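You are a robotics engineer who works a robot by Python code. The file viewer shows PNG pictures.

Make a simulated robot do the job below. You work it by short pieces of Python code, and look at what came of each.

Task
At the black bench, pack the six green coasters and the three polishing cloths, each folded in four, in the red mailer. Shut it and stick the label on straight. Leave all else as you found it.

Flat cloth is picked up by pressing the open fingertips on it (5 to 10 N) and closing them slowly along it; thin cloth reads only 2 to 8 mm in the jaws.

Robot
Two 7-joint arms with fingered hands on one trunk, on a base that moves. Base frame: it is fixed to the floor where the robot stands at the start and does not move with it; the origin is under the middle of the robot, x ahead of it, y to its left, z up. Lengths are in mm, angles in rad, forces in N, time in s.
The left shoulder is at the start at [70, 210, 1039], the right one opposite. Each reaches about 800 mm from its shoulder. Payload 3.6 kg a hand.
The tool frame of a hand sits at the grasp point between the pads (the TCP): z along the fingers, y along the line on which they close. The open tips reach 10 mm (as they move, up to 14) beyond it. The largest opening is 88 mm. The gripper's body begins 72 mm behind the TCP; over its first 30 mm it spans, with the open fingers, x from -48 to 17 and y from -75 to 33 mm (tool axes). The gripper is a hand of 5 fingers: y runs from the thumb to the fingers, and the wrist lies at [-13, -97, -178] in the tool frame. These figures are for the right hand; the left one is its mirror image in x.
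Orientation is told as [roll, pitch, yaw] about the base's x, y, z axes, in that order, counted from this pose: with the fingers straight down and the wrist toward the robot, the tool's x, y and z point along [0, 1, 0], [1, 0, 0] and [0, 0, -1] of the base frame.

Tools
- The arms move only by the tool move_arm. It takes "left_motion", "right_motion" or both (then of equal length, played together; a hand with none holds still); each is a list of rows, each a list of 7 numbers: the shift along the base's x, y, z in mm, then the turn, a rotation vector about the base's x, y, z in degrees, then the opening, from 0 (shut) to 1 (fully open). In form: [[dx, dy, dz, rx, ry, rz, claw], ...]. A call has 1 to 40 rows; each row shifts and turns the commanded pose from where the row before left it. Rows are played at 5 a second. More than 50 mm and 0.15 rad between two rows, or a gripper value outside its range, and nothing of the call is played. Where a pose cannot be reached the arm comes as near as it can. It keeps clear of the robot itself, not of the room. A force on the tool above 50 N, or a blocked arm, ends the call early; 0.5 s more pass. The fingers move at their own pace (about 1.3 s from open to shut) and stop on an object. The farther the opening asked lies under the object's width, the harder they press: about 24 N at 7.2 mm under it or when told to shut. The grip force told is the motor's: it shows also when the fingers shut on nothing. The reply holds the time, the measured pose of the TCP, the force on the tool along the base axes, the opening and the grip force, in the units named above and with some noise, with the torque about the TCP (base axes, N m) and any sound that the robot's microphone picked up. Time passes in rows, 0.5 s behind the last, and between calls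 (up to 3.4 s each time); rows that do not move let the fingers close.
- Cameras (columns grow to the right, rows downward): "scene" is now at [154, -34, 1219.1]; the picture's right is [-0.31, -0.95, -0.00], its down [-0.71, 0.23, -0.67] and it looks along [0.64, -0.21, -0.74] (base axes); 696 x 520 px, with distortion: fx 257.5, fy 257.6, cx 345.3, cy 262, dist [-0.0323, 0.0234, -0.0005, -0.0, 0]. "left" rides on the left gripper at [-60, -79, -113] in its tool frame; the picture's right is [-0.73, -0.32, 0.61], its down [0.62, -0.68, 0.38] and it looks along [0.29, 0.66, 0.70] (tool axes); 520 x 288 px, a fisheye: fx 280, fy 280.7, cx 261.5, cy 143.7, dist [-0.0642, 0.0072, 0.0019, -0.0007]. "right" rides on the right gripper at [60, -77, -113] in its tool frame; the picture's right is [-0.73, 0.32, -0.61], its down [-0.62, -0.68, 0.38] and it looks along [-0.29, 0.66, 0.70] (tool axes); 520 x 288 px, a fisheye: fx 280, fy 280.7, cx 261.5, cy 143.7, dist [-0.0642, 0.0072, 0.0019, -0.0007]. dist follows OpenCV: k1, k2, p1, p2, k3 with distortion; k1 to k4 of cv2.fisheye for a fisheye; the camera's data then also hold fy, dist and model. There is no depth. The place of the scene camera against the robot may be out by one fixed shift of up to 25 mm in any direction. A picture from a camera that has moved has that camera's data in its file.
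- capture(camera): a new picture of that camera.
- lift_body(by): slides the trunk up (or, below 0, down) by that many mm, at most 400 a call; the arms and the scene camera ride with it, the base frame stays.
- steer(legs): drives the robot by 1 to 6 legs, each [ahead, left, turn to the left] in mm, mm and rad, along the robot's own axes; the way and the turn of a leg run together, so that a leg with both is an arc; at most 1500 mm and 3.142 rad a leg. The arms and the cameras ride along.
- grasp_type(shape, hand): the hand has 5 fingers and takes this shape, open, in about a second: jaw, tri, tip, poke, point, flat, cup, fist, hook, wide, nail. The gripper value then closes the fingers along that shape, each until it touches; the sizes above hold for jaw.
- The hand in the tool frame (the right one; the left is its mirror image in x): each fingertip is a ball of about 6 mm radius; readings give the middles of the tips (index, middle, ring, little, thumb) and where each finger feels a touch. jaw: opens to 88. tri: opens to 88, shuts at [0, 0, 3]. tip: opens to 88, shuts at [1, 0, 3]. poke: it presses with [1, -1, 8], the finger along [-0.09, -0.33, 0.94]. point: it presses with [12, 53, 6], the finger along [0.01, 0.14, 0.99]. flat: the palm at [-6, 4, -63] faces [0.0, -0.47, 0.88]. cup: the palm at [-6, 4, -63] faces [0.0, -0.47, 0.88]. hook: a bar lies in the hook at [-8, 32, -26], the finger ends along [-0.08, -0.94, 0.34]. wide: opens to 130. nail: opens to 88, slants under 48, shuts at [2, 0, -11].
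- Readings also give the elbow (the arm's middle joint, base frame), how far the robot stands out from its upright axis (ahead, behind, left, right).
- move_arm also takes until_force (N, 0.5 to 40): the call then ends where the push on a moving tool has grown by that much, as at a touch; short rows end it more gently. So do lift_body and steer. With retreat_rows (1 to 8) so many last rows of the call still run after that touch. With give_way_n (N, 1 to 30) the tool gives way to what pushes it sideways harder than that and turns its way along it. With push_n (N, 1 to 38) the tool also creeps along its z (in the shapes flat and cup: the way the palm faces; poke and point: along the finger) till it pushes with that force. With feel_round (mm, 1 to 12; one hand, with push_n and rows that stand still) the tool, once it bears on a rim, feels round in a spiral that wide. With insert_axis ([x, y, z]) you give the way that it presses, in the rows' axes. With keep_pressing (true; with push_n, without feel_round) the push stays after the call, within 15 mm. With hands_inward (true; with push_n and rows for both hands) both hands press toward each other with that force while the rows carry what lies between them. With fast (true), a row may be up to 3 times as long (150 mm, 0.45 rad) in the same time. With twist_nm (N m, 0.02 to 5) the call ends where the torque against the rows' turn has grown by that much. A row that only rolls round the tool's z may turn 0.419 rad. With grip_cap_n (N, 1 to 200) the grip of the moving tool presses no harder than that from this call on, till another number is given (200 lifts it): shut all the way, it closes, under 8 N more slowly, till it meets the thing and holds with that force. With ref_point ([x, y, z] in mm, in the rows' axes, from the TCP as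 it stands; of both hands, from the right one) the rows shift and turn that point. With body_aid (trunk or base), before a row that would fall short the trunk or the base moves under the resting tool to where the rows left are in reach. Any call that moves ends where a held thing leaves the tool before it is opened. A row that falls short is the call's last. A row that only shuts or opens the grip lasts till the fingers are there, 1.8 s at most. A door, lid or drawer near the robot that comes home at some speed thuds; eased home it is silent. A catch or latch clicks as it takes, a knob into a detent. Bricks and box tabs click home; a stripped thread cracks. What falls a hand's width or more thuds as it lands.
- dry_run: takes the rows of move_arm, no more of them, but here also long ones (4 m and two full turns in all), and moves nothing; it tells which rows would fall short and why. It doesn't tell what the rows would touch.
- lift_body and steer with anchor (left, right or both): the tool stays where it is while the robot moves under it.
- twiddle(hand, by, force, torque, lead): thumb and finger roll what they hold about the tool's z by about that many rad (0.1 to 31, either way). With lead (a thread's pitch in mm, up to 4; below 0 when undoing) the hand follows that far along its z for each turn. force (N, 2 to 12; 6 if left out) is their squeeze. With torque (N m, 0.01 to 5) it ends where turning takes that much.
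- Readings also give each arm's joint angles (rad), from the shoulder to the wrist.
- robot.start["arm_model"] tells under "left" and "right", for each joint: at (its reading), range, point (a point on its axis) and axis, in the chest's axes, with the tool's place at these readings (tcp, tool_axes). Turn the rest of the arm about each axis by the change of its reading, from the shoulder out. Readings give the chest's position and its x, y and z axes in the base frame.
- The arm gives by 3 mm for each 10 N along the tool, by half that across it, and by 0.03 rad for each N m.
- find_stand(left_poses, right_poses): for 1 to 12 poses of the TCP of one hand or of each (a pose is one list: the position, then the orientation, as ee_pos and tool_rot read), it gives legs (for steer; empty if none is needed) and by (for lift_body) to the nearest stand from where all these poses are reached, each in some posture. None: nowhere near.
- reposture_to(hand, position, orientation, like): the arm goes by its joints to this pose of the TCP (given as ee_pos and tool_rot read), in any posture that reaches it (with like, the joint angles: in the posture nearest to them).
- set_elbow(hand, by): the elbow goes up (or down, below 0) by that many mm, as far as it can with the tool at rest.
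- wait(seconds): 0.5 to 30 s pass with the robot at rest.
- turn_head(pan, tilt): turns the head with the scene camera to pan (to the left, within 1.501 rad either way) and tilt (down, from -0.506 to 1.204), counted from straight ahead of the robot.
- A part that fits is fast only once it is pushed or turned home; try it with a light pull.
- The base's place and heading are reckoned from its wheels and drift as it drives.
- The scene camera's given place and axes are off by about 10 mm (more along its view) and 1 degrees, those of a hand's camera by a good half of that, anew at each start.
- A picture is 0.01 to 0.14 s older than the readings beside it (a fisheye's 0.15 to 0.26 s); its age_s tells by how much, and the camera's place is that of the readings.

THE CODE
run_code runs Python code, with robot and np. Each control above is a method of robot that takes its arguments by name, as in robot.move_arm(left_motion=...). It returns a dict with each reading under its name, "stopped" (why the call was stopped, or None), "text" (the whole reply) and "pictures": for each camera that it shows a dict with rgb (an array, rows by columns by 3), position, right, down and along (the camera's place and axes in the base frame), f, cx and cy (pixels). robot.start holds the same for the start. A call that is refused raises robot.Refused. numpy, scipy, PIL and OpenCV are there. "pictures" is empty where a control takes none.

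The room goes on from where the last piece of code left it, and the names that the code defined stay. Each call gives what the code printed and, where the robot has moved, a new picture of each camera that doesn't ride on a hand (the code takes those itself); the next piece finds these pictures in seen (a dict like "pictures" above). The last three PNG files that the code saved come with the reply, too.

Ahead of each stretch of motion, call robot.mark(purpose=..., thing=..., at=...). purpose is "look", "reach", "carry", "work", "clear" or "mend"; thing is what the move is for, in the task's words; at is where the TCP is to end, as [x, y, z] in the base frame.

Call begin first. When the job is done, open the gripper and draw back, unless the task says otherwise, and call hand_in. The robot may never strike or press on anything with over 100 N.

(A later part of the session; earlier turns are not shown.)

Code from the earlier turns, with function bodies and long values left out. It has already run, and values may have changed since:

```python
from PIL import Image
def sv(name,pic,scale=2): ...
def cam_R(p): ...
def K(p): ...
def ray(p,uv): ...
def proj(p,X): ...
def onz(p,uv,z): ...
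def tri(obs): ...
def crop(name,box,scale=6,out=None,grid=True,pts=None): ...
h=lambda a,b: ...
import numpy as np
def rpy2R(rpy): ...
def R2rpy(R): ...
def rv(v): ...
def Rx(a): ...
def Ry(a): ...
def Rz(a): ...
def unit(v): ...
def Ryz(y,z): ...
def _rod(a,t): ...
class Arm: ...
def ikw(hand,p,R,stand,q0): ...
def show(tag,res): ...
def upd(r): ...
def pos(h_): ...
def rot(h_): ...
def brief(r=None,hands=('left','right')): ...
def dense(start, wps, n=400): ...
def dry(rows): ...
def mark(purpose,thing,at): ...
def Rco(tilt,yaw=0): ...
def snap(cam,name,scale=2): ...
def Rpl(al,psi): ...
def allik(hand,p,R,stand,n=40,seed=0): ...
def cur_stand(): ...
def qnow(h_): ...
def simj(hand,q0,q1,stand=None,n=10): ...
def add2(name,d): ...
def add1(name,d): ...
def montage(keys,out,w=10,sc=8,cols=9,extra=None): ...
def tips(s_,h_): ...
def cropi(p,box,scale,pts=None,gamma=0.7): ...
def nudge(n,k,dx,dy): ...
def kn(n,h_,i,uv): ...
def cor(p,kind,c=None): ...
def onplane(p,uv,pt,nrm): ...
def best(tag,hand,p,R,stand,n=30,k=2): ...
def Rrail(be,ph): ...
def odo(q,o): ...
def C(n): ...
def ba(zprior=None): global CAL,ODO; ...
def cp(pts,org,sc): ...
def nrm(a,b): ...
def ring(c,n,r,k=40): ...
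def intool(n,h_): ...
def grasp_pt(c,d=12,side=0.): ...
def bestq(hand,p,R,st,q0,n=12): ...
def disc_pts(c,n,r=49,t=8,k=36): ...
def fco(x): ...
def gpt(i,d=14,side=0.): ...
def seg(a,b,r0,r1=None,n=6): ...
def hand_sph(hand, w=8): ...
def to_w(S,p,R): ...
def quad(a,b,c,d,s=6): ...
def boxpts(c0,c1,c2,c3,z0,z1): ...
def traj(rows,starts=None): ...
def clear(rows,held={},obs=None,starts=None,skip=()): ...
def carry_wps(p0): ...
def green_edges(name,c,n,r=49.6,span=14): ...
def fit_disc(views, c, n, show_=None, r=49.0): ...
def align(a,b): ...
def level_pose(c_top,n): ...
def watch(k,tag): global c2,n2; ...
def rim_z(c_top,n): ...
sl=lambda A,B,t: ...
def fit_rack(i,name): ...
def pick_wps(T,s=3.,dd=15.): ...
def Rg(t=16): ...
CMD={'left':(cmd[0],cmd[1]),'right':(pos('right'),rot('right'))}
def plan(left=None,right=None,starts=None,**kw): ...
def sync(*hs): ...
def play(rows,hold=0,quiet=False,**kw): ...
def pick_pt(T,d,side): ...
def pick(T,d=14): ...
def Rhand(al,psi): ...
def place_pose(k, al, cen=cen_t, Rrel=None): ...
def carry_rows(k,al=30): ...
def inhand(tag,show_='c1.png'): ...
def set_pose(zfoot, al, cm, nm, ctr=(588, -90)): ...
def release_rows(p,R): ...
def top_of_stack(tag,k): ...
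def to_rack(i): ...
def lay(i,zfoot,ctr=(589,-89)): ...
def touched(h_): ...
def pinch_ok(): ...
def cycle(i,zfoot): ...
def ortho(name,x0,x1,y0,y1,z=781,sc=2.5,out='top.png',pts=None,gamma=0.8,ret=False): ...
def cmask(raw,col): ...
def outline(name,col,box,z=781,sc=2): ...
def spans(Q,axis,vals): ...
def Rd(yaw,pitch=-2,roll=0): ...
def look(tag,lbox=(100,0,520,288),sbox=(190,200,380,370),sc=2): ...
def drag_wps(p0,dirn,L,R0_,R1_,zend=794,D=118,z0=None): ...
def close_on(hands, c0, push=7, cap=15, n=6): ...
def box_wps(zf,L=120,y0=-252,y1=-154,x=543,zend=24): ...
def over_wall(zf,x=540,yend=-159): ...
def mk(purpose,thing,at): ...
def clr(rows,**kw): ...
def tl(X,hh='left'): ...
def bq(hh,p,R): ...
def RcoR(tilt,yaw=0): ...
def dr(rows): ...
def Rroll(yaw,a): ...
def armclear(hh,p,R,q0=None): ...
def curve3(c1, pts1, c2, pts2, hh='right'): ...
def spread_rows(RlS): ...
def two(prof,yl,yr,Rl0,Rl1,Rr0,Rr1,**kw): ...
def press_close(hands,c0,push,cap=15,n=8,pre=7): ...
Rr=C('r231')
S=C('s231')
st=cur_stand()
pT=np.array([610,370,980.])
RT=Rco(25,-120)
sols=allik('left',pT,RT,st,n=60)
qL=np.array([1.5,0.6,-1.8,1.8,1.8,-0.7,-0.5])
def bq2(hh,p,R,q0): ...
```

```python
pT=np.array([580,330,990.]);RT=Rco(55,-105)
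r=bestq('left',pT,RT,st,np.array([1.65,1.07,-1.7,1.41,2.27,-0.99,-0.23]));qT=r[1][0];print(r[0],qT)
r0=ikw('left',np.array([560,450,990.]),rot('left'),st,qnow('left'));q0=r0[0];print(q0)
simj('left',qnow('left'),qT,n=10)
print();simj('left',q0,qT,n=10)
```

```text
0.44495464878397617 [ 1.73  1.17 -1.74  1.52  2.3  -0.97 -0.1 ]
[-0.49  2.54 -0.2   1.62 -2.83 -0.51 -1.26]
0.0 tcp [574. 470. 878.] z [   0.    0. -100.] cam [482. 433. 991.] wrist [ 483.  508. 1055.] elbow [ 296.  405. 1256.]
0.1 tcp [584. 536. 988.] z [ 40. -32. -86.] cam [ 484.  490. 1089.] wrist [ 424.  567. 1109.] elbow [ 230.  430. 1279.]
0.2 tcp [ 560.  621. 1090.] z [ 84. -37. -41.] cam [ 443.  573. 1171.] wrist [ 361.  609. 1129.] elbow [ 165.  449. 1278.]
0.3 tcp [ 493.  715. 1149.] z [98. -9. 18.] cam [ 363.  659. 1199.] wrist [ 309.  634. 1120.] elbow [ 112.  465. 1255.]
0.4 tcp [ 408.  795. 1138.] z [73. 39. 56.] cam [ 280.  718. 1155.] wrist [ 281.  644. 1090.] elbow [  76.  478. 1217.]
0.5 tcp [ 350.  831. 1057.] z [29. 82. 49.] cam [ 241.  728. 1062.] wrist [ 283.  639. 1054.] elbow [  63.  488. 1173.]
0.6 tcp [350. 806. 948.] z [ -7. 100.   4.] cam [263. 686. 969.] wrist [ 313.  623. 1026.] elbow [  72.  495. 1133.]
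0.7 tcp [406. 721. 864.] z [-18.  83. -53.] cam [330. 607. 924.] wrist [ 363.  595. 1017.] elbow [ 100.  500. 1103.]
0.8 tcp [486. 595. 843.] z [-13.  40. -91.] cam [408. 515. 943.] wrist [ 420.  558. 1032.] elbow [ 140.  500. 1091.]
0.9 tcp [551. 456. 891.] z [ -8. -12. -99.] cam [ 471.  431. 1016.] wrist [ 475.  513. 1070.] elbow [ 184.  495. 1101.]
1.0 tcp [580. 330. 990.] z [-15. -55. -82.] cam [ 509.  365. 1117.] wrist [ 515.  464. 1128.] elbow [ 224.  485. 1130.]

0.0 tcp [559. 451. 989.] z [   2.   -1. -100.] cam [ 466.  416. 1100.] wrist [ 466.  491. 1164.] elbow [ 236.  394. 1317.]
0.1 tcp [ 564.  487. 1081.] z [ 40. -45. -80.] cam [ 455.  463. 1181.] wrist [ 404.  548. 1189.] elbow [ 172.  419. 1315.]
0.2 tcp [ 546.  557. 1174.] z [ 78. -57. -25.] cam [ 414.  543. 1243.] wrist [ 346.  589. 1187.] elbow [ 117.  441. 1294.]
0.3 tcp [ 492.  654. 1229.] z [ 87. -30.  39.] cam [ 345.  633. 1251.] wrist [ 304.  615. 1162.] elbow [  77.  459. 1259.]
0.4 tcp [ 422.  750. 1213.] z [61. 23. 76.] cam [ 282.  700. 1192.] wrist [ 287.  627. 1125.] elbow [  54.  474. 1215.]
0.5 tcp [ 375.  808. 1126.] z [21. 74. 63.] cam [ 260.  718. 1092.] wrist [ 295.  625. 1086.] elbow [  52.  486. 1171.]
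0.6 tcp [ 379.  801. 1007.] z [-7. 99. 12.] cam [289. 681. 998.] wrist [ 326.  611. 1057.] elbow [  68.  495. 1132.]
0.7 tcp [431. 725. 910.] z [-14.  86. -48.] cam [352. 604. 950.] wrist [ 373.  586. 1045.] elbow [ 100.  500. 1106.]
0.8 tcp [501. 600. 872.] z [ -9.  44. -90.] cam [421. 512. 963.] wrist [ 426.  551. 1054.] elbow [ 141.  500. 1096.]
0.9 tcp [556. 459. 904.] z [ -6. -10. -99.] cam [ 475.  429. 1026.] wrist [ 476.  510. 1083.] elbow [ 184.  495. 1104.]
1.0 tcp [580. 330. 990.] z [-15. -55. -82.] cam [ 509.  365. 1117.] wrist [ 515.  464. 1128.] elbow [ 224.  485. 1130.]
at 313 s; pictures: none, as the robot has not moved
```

```python
for pT,RT in [(np.array([580,350,990.]),Rd(-60,-10)),(np.array([580,380,980.]),Rd(-45,0)),(np.array([580,330,990.]),Rco(55,-105))]:
  for ql in ([-0.7,2.2,0.3,1.6,2.3,-0.95,-0.3],[-0.7,2.2,0.3,1.6,-0.85,0.9,2.6]):
    r=ikw('left',pT,RT,st,np.array(ql));print(pT,r[0].round(2),round(r[1],2),round(r[2],2))
    if r[1]<1: simj('left',qnow('left'),r[0],n=6)
```

```text
[580. 350. 990.] [-1.    2.11  0.84  1.45  2.66 -1.   -1.24] 0.0 0.0
0.0 tcp [574. 470. 878.] z [   0.    0. -100.] cam [482. 433. 991.] wrist [ 483.  508. 1055.] elbow [ 296.  405. 1256.]
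0.2 tcp [669. 419. 964.] z [ 47. -57. -68.] cam [ 558.  408. 1064.] wrist [ 500.  488. 1053.] elbow [ 290.  418. 1244.]
0.3 tcp [ 717.  476. 1059.] z [ 88. -47.   0.] cam [ 585.  467. 1128.] wrist [ 514.  473. 1059.] elbow [ 283.  429. 1232.]
0.5 tcp [ 693.  576. 1070.] z [91. 23. 35.] cam [ 557.  541. 1123.] wrist [ 525.  462. 1073.] elbow [ 274.  440. 1220.]
0.7 tcp [632. 602. 993.] z [58. 81. -1.] cam [ 512.  550. 1066.] wrist [ 532.  457. 1093.] elbow [ 263.  451. 1210.]
0.8 tcp [589. 502. 929.] z [ 23.  66. -72.] cam [ 485.  482. 1035.] wrist [ 533.  458. 1119.] elbow [ 251.  460. 1200.]
1.0 tcp [580. 350. 990.] z [  9. -15. -98.] cam [ 480.  404. 1088.] wrist [ 528.  466. 1148.] elbow [ 238.  469. 1190.]
[580. 350. 990.] [-0.98  2.12  0.8   1.45 -0.45  0.99  1.88] 0.01 0.0
0.0 tcp [574. 470. 878.] z [   0.    0. -100.] cam [482. 433. 991.] wrist [ 483.  508. 1055.] elbow [ 296.  405. 1256.]
0.2 tcp [637. 455. 909.] z [ 28. -43. -86.] cam [ 567.  419. 1036.] wrist [ 499.  489. 1054.] elbow [ 290.  417. 1245.]
0.3 tcp [676. 469. 939.] z [ 71. -51. -49.] cam [ 611.  471. 1074.] wrist [ 513.  475. 1060.] elbow [ 282.  429. 1234.]
0.5 tcp [681. 490. 949.] z [ 97. -12. -23.] cam [ 597.  530. 1066.] wrist [ 524.  464. 1074.] elbow [ 273.  439. 1223.]
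0.7 tcp [657. 483. 938.] z [ 86.  33. -39.] cam [ 549.  531. 1029.] wrist [ 530.  459. 1094.] elbow [ 263.  449. 1213.]
0.8 tcp [620. 428. 939.] z [ 50.  33. -80.] cam [ 504.  469. 1025.] wrist [ 532.  459. 1120.] elbow [ 252.  459. 1204.]
1.0 tcp [580. 350. 990.] z [  9. -15. -98.] cam [ 480.  404. 1088.] wrist [ 528.  466. 1148.] elbow [ 239.  467. 1194.]
[580. 380. 980.] [-0.87  2.14  0.69  1.5   2.45 -0.88 -0.9 ] 0.0 0.0
0.0 tcp [574. 470. 878.] z [   0.    0. -100.] cam [482. 433. 991.] wrist [ 483.  508. 1055.] elbow [ 296.  405. 1256.]
0.2 tcp [663. 424. 964.] z [ 45. -57. -69.] cam [ 556.  412. 1067.] wrist [ 496.  491. 1058.] elbow [ 287.  417. 1248.]
0.3 tcp [ 711.  475. 1060.] z [ 87. -49.  -1.] cam [ 581.  472. 1134.] wrist [ 508.  477. 1067.] elbow [ 278.  428. 1241.]
0.5 tcp [ 692.  569. 1083.] z [90. 18. 38.] cam [ 552.  545. 1131.] wrist [ 517.  466. 1082.] elbow [ 268.  438. 1233.]
0.7 tcp [ 637.  605. 1021.] z [57. 82.  8.] cam [ 507.  553. 1074.] wrist [ 523.  459. 1103.] elbow [ 257.  447. 1226.]
0.8 tcp [593. 528. 952.] z [ 19.  76. -62.] cam [ 483.  480. 1042.] wrist [ 524.  456. 1129.] elbow [ 245.  456. 1218.]
1.0 tcp [580. 380. 980.] z [   0.    0. -100.] cam [ 482.  393. 1093.] wrist [ 520.  457. 1158.] elbow [ 233.  464. 1211.]
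[580. 380. 980.] [-0.84  2.15  0.64  1.5  -0.65  0.87  2.22] 0.01 0.0
0.0 tcp [574. 470. 878.] z [   0.    0. -100.] cam [482. 433. 991.] wrist [ 483.  508. 1055.] elbow [ 296.  405. 1256.]
0.2 tcp [632. 457. 913.] z [ 28. -45. -85.] cam [ 563.  422. 1042.] wrist [ 496.  492. 1059.] elbow [ 287.  416. 1250.]
0.3 tcp [672. 472. 951.] z [ 73. -51. -46.] cam [ 605.  477. 1084.] wrist [ 507.  479. 1068.] elbow [ 278.  426. 1243.]
0.5 tcp [678. 500. 967.] z [ 98.  -7. -18.] cam [ 586.  538. 1079.] wrist [ 516.  468. 1084.] elbow [ 268.  436. 1236.]
0.7 tcp [654. 504. 957.] z [ 84.  44. -32.] cam [ 535.  537. 1042.] wrist [ 521.  461. 1105.] elbow [ 257.  445. 1230.]
0.8 tcp [617. 459. 950.] z [ 43.  49. -76.] cam [ 494.  469. 1035.] wrist [ 523.  457. 1130.] elbow [ 246.  454. 1223.]
1.0 tcp [580. 380. 980.] z [   0.    0. -100.] cam [ 482.  393. 1093.] wrist [ 520.  457. 1158.] elbow [ 234.  462. 1216.]
[580. 330. 990.] [-0.92  2.11  0.67  1.52  2.76 -0.81 -0.39] 0.02 0.01
0.0 tcp [574. 470. 878.] z [   0.    0. -100.] cam [482. 433. 991.] wrist [ 483.  508. 1055.] elbow [ 296.  405. 1256.]
0.2 tcp [665. 429. 962.] z [ 48. -60. -64.] cam [ 560.  420. 1069.] wrist [ 494.  492. 1053.] elbow [ 288.  418. 1246.]
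0.3 tcp [ 706.  494. 1047.] z [ 91. -40.   9.] cam [ 577.  498. 1122.] wrist [ 504.  479. 1057.] elbow [ 279.  430. 1237.]
0.5 tcp [ 674.  589. 1043.] z [83. 43. 35.] cam [ 533.  564. 1087.] wrist [ 512.  469. 1068.] elbow [ 268.  441. 1227.]
0.7 tcp [609. 595. 960.] z [ 34.  92. -20.] cam [ 487.  530. 1017.] wrist [ 517.  463. 1084.] elbow [ 257.  451. 1218.]
0.8 tcp [572. 478. 909.] z [ -8.  44. -90.] cam [ 483.  427. 1018.] wrist [ 518.  461. 1104.] elbow [ 245.  460. 1208.]
1.0 tcp [580. 330. 990.] z [-15. -55. -82.] cam [ 509.  365. 1117.] wrist [ 515.  464. 1128.] elbow [ 231.  469. 1199.]
[580. 330. 990.] [-0.89  2.13  0.62  1.52 -0.33  0.8   2.72] 0.0 0.0
0.0 tcp [574. 470. 878.] z [   0.    0. -100.] cam [482. 433. 991.] wrist [ 483.  508. 1055.] elbow [ 296.  405. 1256.]
0.2 tcp [634. 455. 912.] z [ 32. -51. -80.] cam [ 568.  428. 1044.] wrist [ 494.  493. 1054.] elbow [ 288.  417. 1247.]
0.3 tcp [671. 477. 945.] z [ 82. -46. -34.] cam [ 599.  499. 1075.] wrist [ 503.  481. 1059.] elbow [ 278.  428. 1239.]
0.5 tcp [668. 507. 947.] z [ 98.  14. -15.] cam [ 562.  552. 1042.] wrist [ 511.  471. 1070.] elbow [ 268.  439. 1230.]
0.7 tcp [635. 493. 924.] z [ 65.  55. -52.] cam [506. 511. 998.] wrist [ 516.  465. 1085.] elbow [ 257.  449. 1222.]
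0.8 tcp [601. 419. 925.] z [ 16.  21. -96.] cam [ 487.  416. 1023.] wrist [ 518.  462. 1105.] elbow [ 246.  458. 1213.]
1.0 tcp [580. 330. 990.] z [-15. -55. -82.] cam [ 509.  365. 1117.] wrist [ 515.  464. 1128.] elbow [ 233.  466. 1205.]
at 313 s; pictures: none, as the robot has not moved
```

```python
sync('left','right');pl,Rl=CMD['left'];pr,Rr_=CMD['right']
RrP=Rd(90,-1)
rows=plan(left=[(np.array([545,455,940.]),Rl,.5),(np.array([500,430,985.]),Rl,.4),(np.array([490,425,990.]),Rl,.4)],
          right=[(np.array([575,150,845.]),sl(Rr_,RrP,.4),.35),(np.array([548,228,830.]),RrP,.62),(np.array([548,232,795.]),RrP,.62)],step=30,rstep=8)
ok=dr(rows);clr(rows)
if ok:
    mk('mend','blue polishing cloth',[548,232,792])
    r=play(rows)
    r=press_close(['right'],.62,11,pre=5)
    snap('right','r232',0)
    Image.fromarray(cropi('r232',(100,40,420,288),4,None,.7)).save('c2.png')
```

```text
14 every row is in reach
   near ('right', 'bench') 6 mm at row 14 [557.0, 264.0, 793.0]
{'r:bench': (6, 14)}
t 316.0 stopped: None
  left [489.5, 424.7, 990.2] [0.002, 0.0, -0.265] F [0.4, -1.4, -3.4] w 36.1 gf 0.0 q [-0.26, 2.56, -0.37, 1.94, -2.77, -0.39, -1.39] elb [184.0, 380.0, 1355.0]
  right [548.1, 232.7, 795.0] [0.003, -0.021, 1.571] F [-0.1, 2.9, 2.3] w 54.5 gf 0.0 q [1.43, -0.02, -1.88, 1.2, 1.72, -0.58, -0.26] elb [489.0, -137.0, 1069.0]
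  ! left joints allow a turn about the tool's z of: [1.047, 0.0]
  ! right joints allow a turn about the tool's z of: [0.0, -0.698]
t 320.2 stopped: None
  right [547.6, 233.8, 788.9] [0.003, -0.03, 1.569] F [-0.4, 4.6, 12.2] w 13.1 gf 15.6 q [1.41, -0.03, -1.87, 1.18, 1.72, -0.57, -0.28] elb [488.0, -136.0, 1062.0]
  ! left_mean force: [0.37, -1.43, -3.55]
  ! right_mean force: [0.42, 3.75, 8.6]
  ! right_touch: [[8.0, 14.2, 8.7], -, -, -, -]
  ! right joints allow a turn about the tool's z of: [0.0, -0.698]
right [[4.0, 13.7, 3.2], [-9.5, 12.5, 1.7], [-24.0, 9.0, 0.0], [-35.8, 11.2, -10.1], [2.2, -1.7, -1.1]]
at 320 s; pictures: scene, c2.png
```

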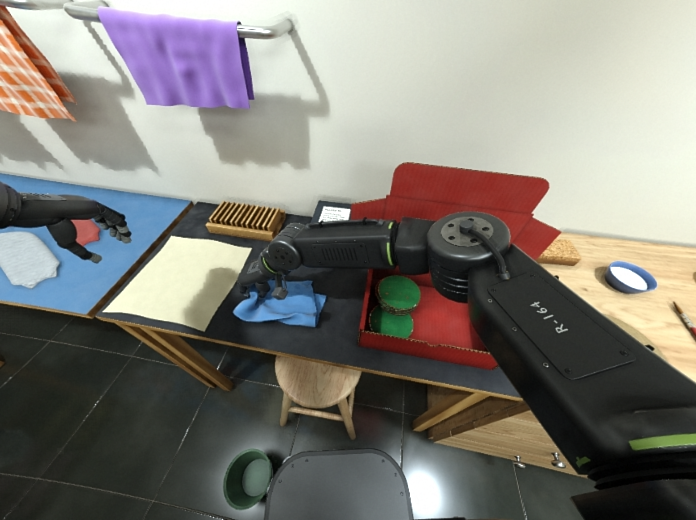

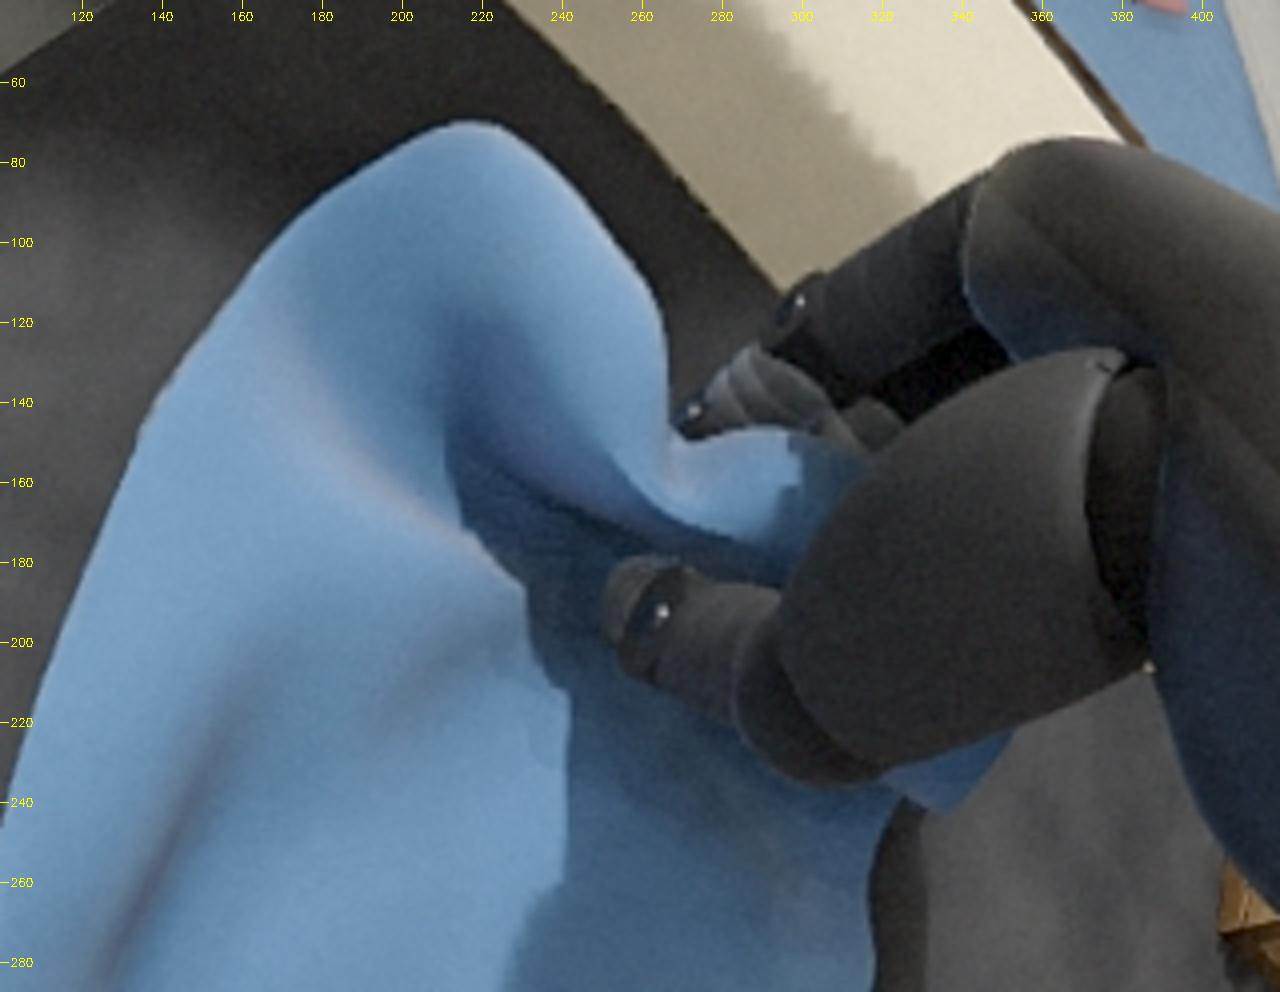

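```python
pT=np.array([565,360,1000.]);RT=Rco(55,-100)
r=bestq('left',pT,RT,st,np.array([1.65,1.07,-1.7,1.41,2.27,-0.99,-0.23]));qT=r[1][0];print(r[0],qT)
simj('left',qnow('left'),qT,n=10)
print(R2rpy(RT))
```

```text
0.4806262912968875 [ 1.99  1.23 -2.03  1.55  2.38 -0.92 -0.11]
0.0 tcp [487. 425. 992.] z [   0.    0. -100.] cam [ 396.  388. 1105.] wrist [ 396.  463. 1170.] elbow [ 183.  383. 1354.]
0.1 tcp [ 503.  459. 1071.] z [ 38. -44. -82.] cam [ 400.  432. 1176.] wrist [ 345.  513. 1186.] elbow [ 120.  407. 1340.]
0.2 tcp [ 500.  527. 1150.] z [ 78. -55. -28.] cam [ 374.  512. 1231.] wrist [ 300.  551. 1178.] elbow [  69.  429. 1309.]
0.3 tcp [ 464.  621. 1195.] z [ 91. -26.  34.] cam [ 321.  604. 1233.] wrist [ 271.  577. 1152.] elbow [  35.  448. 1266.]
0.4 tcp [ 415.  712. 1175.] z [69. 28. 66.] cam [ 271.  671. 1173.] wrist [ 264.  590. 1117.] elbow [  20.  465. 1219.]
0.5 tcp [ 384.  765. 1095.] z [34. 78. 52.] cam [ 257.  687. 1078.] wrist [ 280.  591. 1083.] elbow [  25.  479. 1174.]
0.6 tcp [394. 756. 992.] z [  8. 100.   2.] cam [287. 651. 994.] wrist [ 314.  582. 1061.] elbow [  47.  490. 1139.]
0.7 tcp [438. 686. 913.] z [ -2.  84. -54.] cam [344. 579. 958.] wrist [ 359.  565. 1055.] elbow [  82.  498. 1118.]
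0.8 tcp [494. 579. 888.] z [ -2.  41. -91.] cam [404. 500. 979.] wrist [ 408.  542. 1068.] elbow [ 122.  501. 1114.]
0.9 tcp [538. 462. 924.] z [ -4. -12. -99.] cam [ 454.  433. 1044.] wrist [ 453.  515. 1100.] elbow [ 162.  498. 1128.]
1.0 tcp [ 563.  360. 1008.] z [-10. -56. -82.] cam [ 489.  389. 1135.] wrist [ 487.  487. 1147.] elbow [ 195.  490. 1159.]
[-0.61  0.   -0.17]
at 320 s; pictures: none, as the robot has not moved
```

```python
mk('mend','blue polishing cloth',pT)
try:
    r=upd(robot.reposture_to(hand='left',position=[float(v) for v in pT],orientation=[float(v) for v in R2rpy(RT)],like=[float(v) for v in qT]))
    sync('left');brief(r,['left','right'])
except robot.Refused as e:
    print('refused',e)
```

```text
t 325.2 stopped: None
  left [564.4, 359.8, 1000.1] [-0.609, 0.002, -0.178] F [-0.5, -1.0, -3.5] w 35.9 gf 0.1 q [1.92, 1.24, -1.95, 1.55, 2.35, -0.93, -0.1] elb [195.0, 488.0, 1150.0]
  right [548.1, 233.7, 789.0] [0.003, -0.03, 1.569] F [0.8, 3.7, 12.0] w 11.7 gf 15.2 q [1.42, -0.03, -1.89, 1.18, 1.73, -0.56, -0.27] elb [488.0, -136.0, 1064.0]
  ! right_touch: [[8.1, 14.5, 9.5], -, -, -, -]
at 325 s; pictures: scene
```

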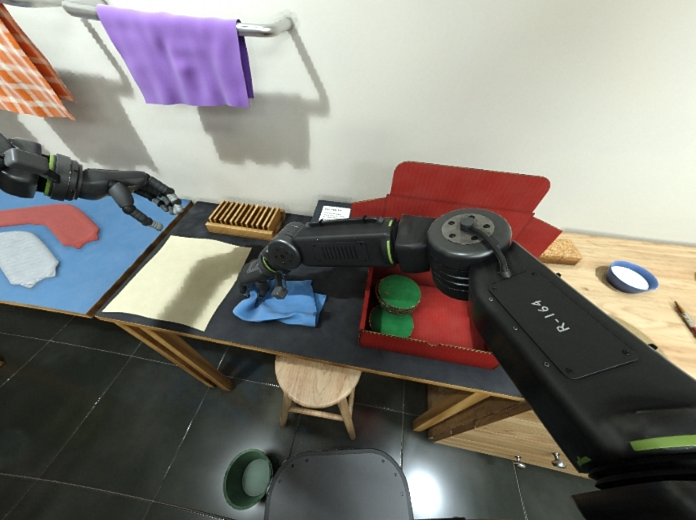

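```python
sync('left','right');pl,Rl=CMD['left'];pr,Rr_=CMD['right']
RrH=Rd(128,0);RlH=Rco(35,-115)
rows=plan(left=[(pl+[3,-3,-2],Rl,.4),(pl+[10,-15,-10],sl(Rl,RlH,.2),.4),(np.array([595,305,965.]),sl(Rl,RlH,.6),.4),(np.array([605,265,945.]),RlH,.4)],
          right=[(pr+[0,-3,22],Rr_,0),(np.array([540,195,890.]),sl(Rr_,RrH,.1),0),(np.array([525,150,1000.]),sl(Rr_,RrH,.5),0),(np.array([515,140,1090.]),RrH,0)],step=26,rstep=7)
ok=dr(rows);clr(rows)
if ok:
    mk('mend','blue polishing cloth',[515,140,1090])
    r=play(rows,hold=4)
    look('233',sbox=(190,150,370,340))
```

```text
14 every row is in reach
   near ('right', 'bench') 7 mm at row 1 [543.0, 238.0, 793.0]
{'r:bench': (7, 1)}
   right is off its command by [-0.2 -1.1 -4.4]
t 328.9 stopped: None
  left [605.9, 265.5, 944.4] [-0.96, -0.002, -0.428] F [-1.5, -0.2, -2.4] w 35.9 gf 0.0 q [1.38, 0.92, -1.52, 1.21, 2.61, -1.12, -0.33] elb [288.0, 448.0, 1081.0]
  right [514.8, 138.9, 1085.6] [0.002, 0.014, 2.236] F [0.4, 3.9, 1.9] w 11.3 gf 15.1 q [1.87, 0.19, -1.52, 1.35, 2.32, -1.33, -0.9] elb [492.0, -203.0, 1210.0]
  ! left_mean force: [-1.37, -0.27, -2.38]
  ! right_mean force: [0.23, 4.1, 2.17]
  ! left joints allow a turn about the tool's z of: [0.349, -1.745]
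  ! right joints allow a turn about the tool's z of: [2.618, -0.175]
at 330 s; pictures: scene, c2.png, c1.png
```

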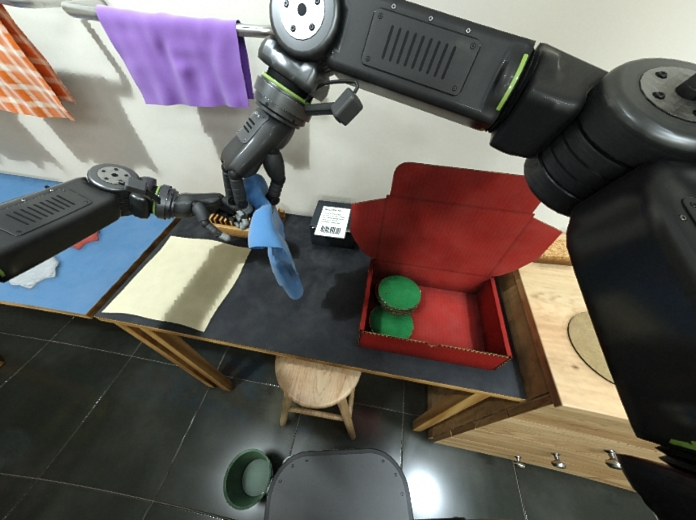

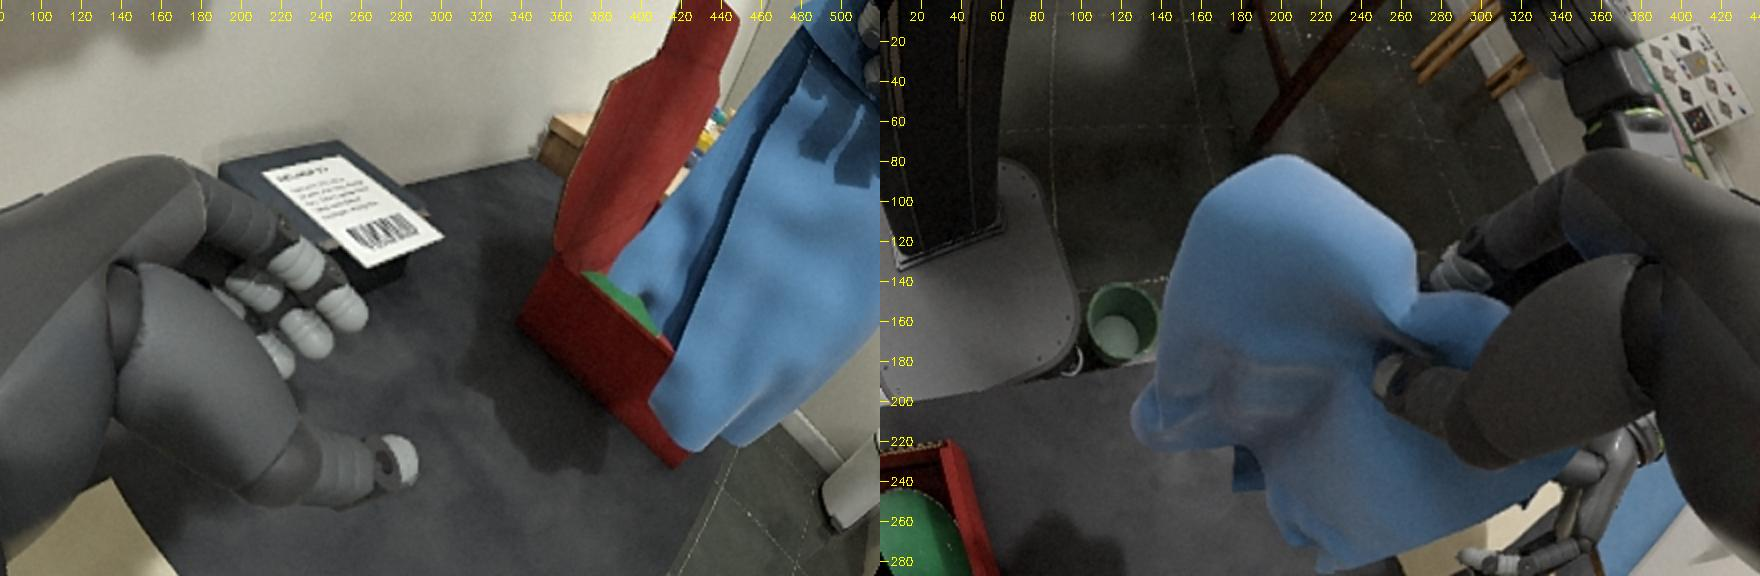

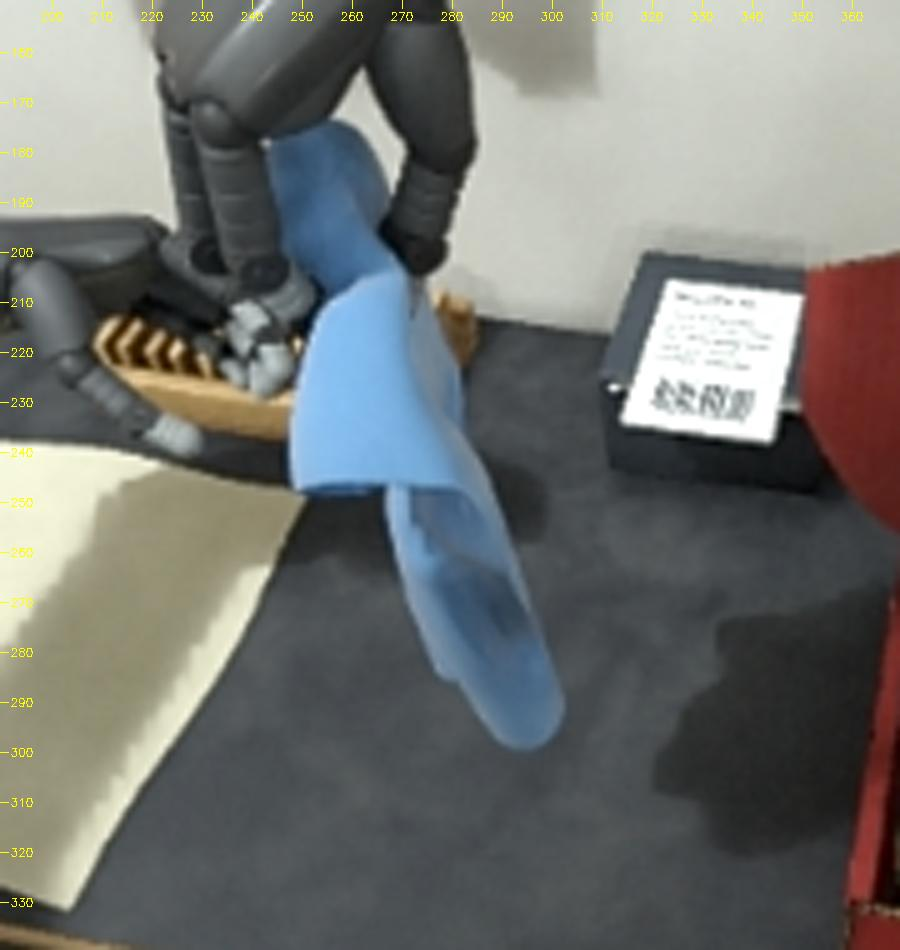

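```python
snap('left','l234',0);snap('right','r234',0);snap('scene','s234',0)
S,L,Rr=C('s234'),C('l234'),C('r234')
Image.fromarray(cropi('l234',(350,30,520,245),5,None,.8)).save('c1.png')
Image.fromarray(cropi('r234',(110,170,340,288),5,None,.7)).save('c2.png')
Image.fromarray(cropi('s234',(255,235,315,310),10,None,.8)).save('c3.png')
```

```text
at 330 s; pictures: c1.png, c2.png, c3.png
```

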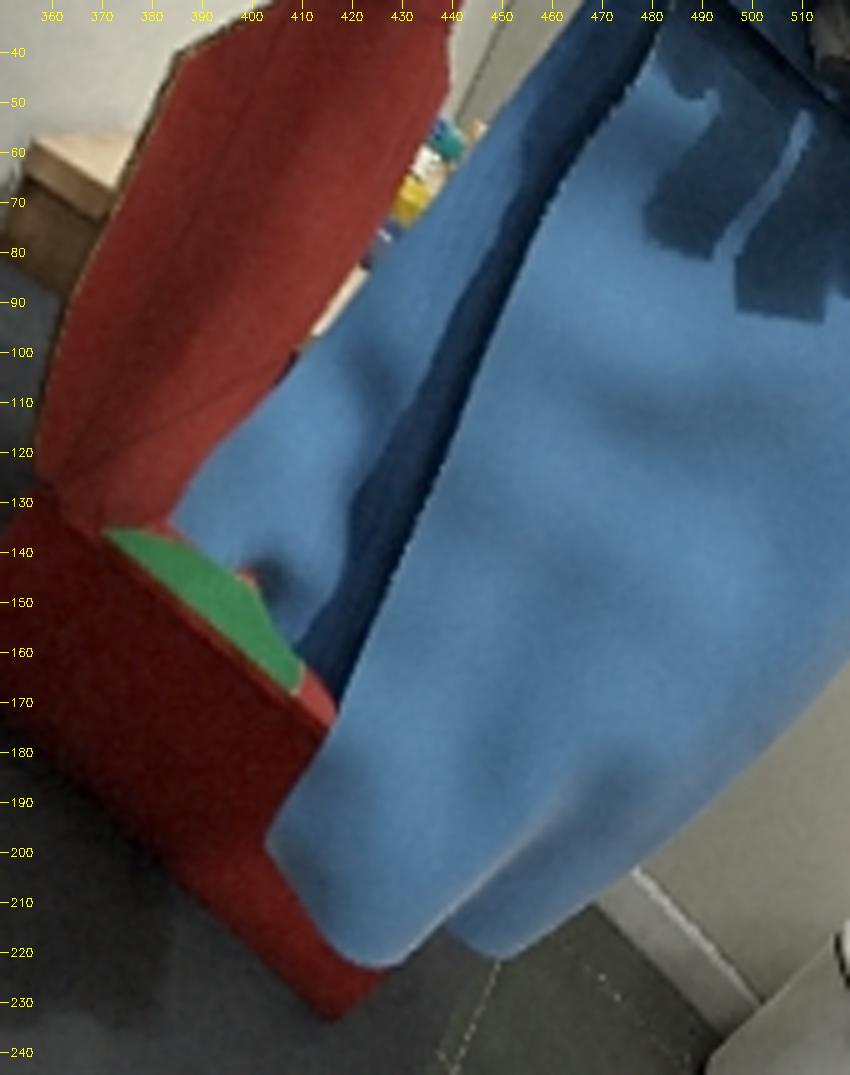

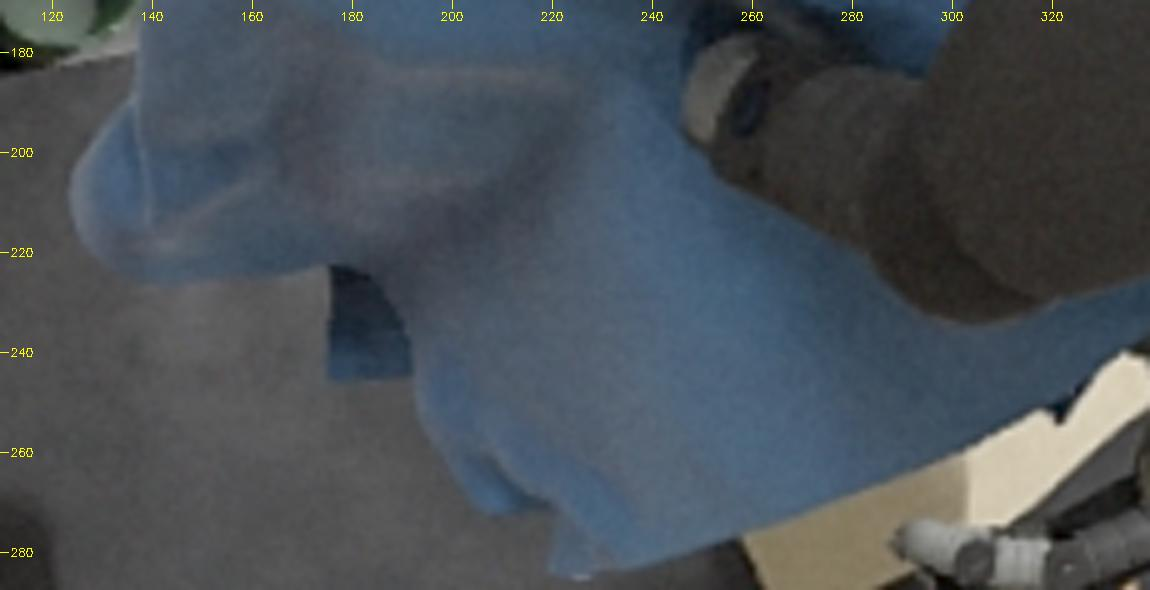

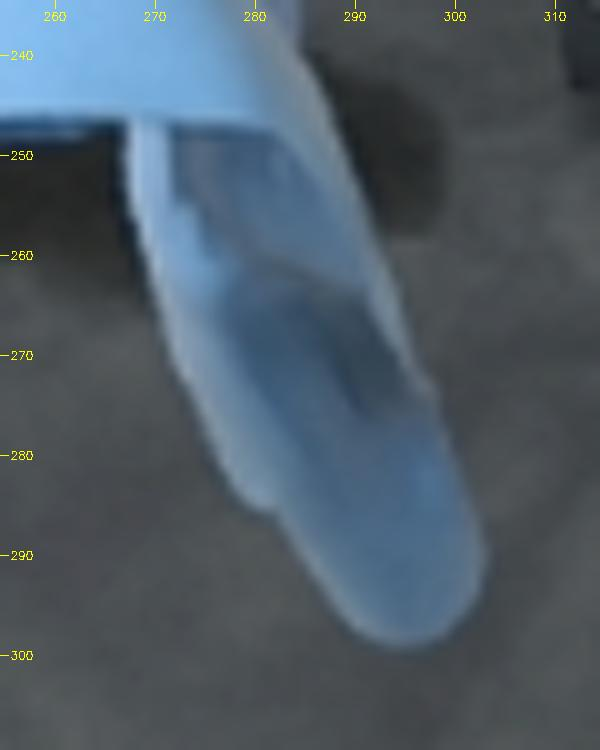

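```python
print('C',tri([(L,(403,198)),(Rr,(175.5,245.5))]))
print('D1',tri([(L,(384,134)),(Rr,(221,284))]),'D2',tri([(L,(408,166)),(Rr,(208,272))]))
curve3(Rr,[(175.5,235),(175.5,223)],L,[(403,198),(410,210),(417,219),(425,223),(433,220)],'left')
curve3(Rr,[(185,245),(192,244.5)],L,[(403,198),(410,185),(417,172),(430,143)],'left')
print('bulge',tri([(L,(425,223)),(S,(281,285.5))]),'U',tri([(L,(450,222)),(S,(295,299.5)),(Rr,(124,210))]))
print(pos('left'),L['position'])
```

```text
C (array([536. , 142.9, 918.1]), array([0., 0.]))
D1 (array([582.6, 154.6, 960.6]), array([0.9, 0.9])) D2 (array([559.8, 151.5, 952.2]), array([9., 9.]))
(175.5, 235) [409. 208.] [525.7 147.7 917.5] [0.1 0.1] [-58.6 -24.1 130.5]
(175.5, 223) [418. 219.] [513.6 152.4 918.3] [0.1 0.1] [-59.7 -37.1 130.6]
(185, 245) [407. 191.] [538.1 148.9 929.7] [0. 0.] [-65.  -13.3 118.4]
(192, 244.5) [409. 186.] [539.4 153.1 937.7] [0. 0.] [-69.  -13.9 110.2]
bulge (array([503.3, 144. , 914.3]), array([0.8, 0.8])) U (array([479.7, 108.2, 910.9]), array([4.2, 3.8, 6.8]))
[605.9 265.5 944.4] [ 555.64  350.49 1058.59]
at 330 s; pictures: none, as the robot has not moved
```

```python
e1=curve3(L,[(384,134),(391,121),(408,103),(425,80),(450,48)],Rr,[(220,284),(235,283),(258,277),(290,263),(320,251),(340,238)],'left')
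e2=curve3(L,[(390,138),(398,144),(404,153),(409,162)],Rr,[(220,284),(220,272),(210,273),(203,266),(194,252),(192,240),(188,228),(180,223)],'left')
for t,y in [(25,-135),(35,-140),(45,-145),(45,-135)]:
    print(t,y,bq('left',(570,148,972),Rco(t,y)),bq('left',(600,178,990),Rco(t,y)),bq('left',(530,110,972),Rco(t,y)),bq('left',(555,135,995),Rco(t,y)))
```

```text
(384, 134) [220. 284.] [582.5 153.9 960.2] [0.7 0.7] [-76.7  25.1  82.1]
(391, 121) [227. 284.] [582.3 154.9 973.1] [0. 0.] [-86.8  24.5  74. ]
(408, 103) [232. 283.] [578.6 149.8 991.6] [0. 0.] [-105.5   23.3   68.5]
(425, 80) [248. 279.] [ 575.5  152.4 1015. ] [0. 0.] [-124.1   19.4   54.2]
(450, 48) [278. 268.] [ 569.4  159.  1046.3] [0. 0.] [-147.7   11.2   33.4]
(390, 138) [220. 276.] [575.7 156.6 961.9] [0. 0.] [-78.3  17.8  81.4]
(398, 144) [209. 272.] [568.3 149.4 958.6] [0.1 0.1] [-81.1  14.   91.2]
(404, 153) [202. 265.] [560.  147.5 954.8] [0. 0.] [-81.    7.2  97.6]
(409, 162) [198. 258.] [552.2 147.5 951.5] [0. 0.] [-80.2   0.1 102.1]
25 -135 (0.14, [1.39, 0.71, -1.51, 1.25, 2.7, -1.28, -0.27]) None (0.29, [1.28, 0.79, -1.38, 1.54, 2.57, -1.12, -0.13]) (0.19, [1.39, 0.76, -1.46, 1.38, 2.66, -1.23, -0.18])
35 -140 (0.12, [1.48, 0.69, -1.59, 1.26, 2.63, -1.29, -0.35]) None (0.29, [1.45, 0.77, -1.55, 1.54, 2.56, -1.12, -0.23]) (0.17, [1.52, 0.73, -1.58, 1.38, 2.62, -1.24, -0.27])
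45 -145 (0.17, [1.66, 0.67, -1.81, 1.3, 2.68, -1.24, -0.5]) (0.03, [1.74, 0.57, -1.95, 1.05, 2.83, -1.38, -0.62]) (0.29, [1.55, 0.75, -1.61, 1.57, 2.48, -1.13, -0.29]) (0.19, [1.71, 0.7, -1.8, 1.41, 2.67, -1.2, -0.42])
45 -135 (0.31, [1.55, 0.78, -1.61, 1.45, 2.48, -1.1, -0.27]) (0.18, [1.69, 0.7, -1.8, 1.23, 2.68, -1.21, -0.42]) (0.45, [1.54, 0.84, -1.6, 1.7, 2.4, -0.96, -0.12]) (0.34, [1.6, 0.81, -1.61, 1.55, 2.47, -1.07, -0.19])
at 330 s; pictures: none, as the robot has not moved
```

```python
sync('left','right');pl,Rl=CMD['left'];pr,Rr_=CMD['right']
sh=np.array([-40,-30,0.]);D1=np.array([582.5,154,960])+sh
RlD=Rco(30,-143);pl1=D1-RlD[:,2]*34-RlD[:,0]*14
print(pl1)
rows=plan(left=[(np.array([600,205,975.]),sl(Rl,RlD,.55),.4),(pl1,RlD,.38)],right=[(pr+sh*.65,Rr_,0),(pr+sh,Rr_,0)],n=9)
ok=dr(rows);clr(rows)
if ok:
    mk('mend','blue polishing cloth',D1)
    r=play(rows,hold=4)
    look('235',sbox=(230,170,370,330))
```

```text
[560.43 137.51 989.12]
9 every row is in reach
{}
t 333.1 stopped: None
  left [560.5, 137.1, 989.5] [-1.049, 0.0, -0.925] F [-1.0, 0.4, -2.1] w 33.6 gf 0.0 q [1.41, 0.67, -1.46, 1.25, 2.6, -1.38, -0.28] elb [349.0, 399.0, 1081.0]
  right [474.9, 108.7, 1085.1] [0.002, 0.014, 2.236] F [0.4, 4.4, 3.1] w 11.3 gf 14.9 q [1.89, 0.32, -1.51, 1.61, 2.31, -1.25, -0.78] elb [490.0, -243.0, 1216.0]
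  ! left_mean force: [-1.12, 0.09, -2.12]
  ! right_mean force: [0.4, 4.37, 2.97]
  ! left joints allow a turn about the tool's z of: [0.175, -1.571]
  ! right joints allow a turn about the tool's z of: [2.967, -0.349]
at 333 s; pictures: scene, c2.png, c1.png
```

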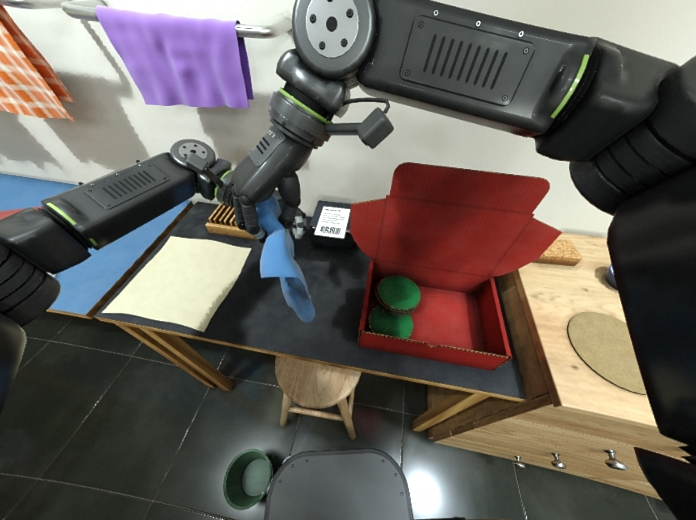

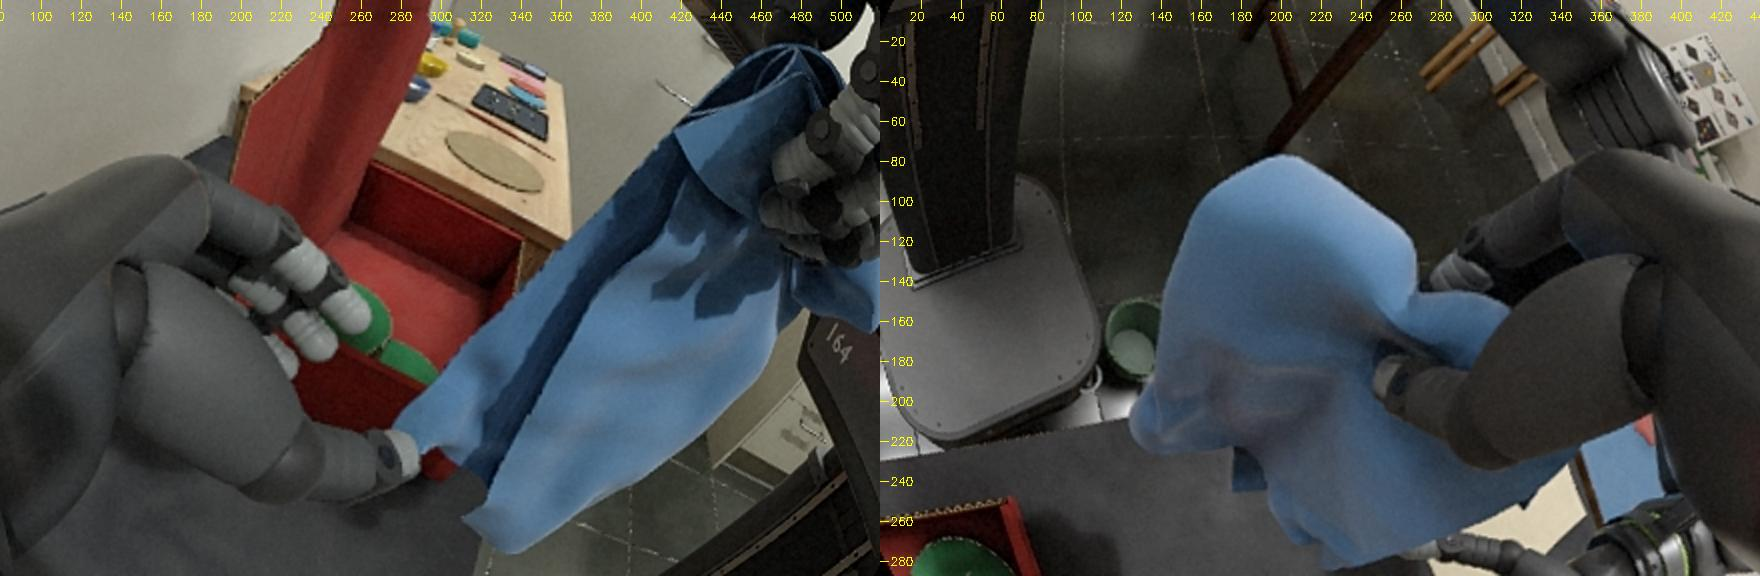

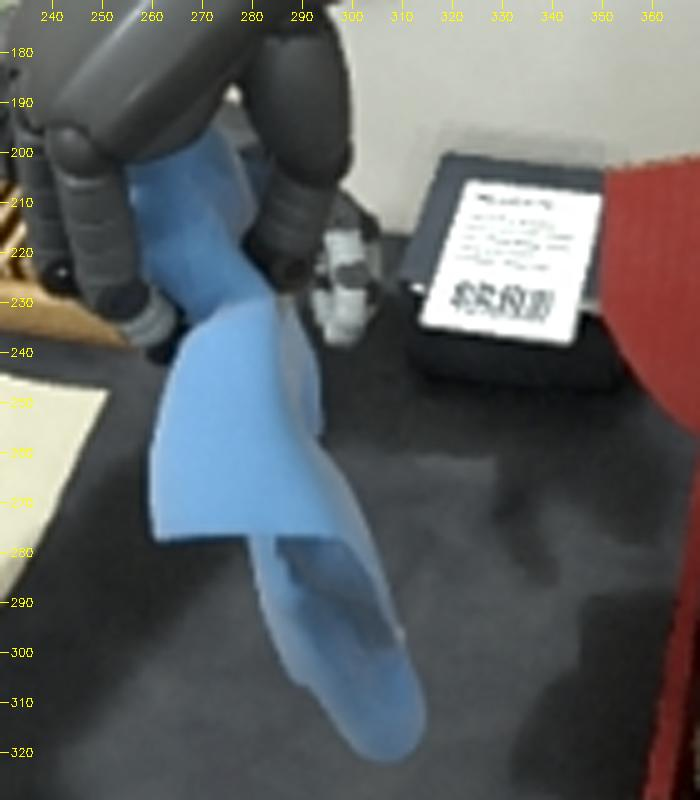

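```python
S,L,Rr=C('s235'),C('l235'),C('r235')
X,e=tri([(L,(274,214)),(Rr,(220,284))]);print(X,e,tl(X))
curve3(L,[(283,200),(305,180),(325,160)],Rr,[(220,284),(235,283),(258,277),(290,263),(320,251),(340,238)],'left')
curve3(L,[(291,226),(300,224),(310,233)],Rr,[(220,284),(220,272),(210,273),(203,266),(194,252),(192,240),(188,228),(180,223)],'left')
print('C',tl(tri([(L,(310,258)),(Rr,(175.5,245.5))])[0]))
Image.fromarray(cropi('l235',(240,130,400,288),6,None,.8)).save('c1.png')
```

```text
[543.  122.9 961.3] [0.2 0.2] [13.2  0.8 33.6]
(283, 200) [234. 283.] [543.4 127.2 980.8] [0.6 0.6] [-2.2 -2.4 21.3]
(305, 180) [229. 283.] [537.1 116.  992.7] [0. 0.] [-18.4   2.8  25.6]
(325, 160) [248. 279.] [ 535.2  121.4 1015.6] [0. 0.] [-37.4  -2.7  12.7]
(291, 226) [209. 272.] [528.2 120.5 954.4] [0.1 0.1] [12.6 -6.2 48.5]
(300, 224) [205. 268.] [522.9 117.4 956.5] [0. 0.] [ 7.7 -6.9 52.8]
(310, 233) [198. 258.] [512.6 117.1 951.6] [0.1 0.1] [  7.8 -12.9  62.5]
C [ 29.5 -19.8  93.4]
at 333 s; pictures: c1.png
```

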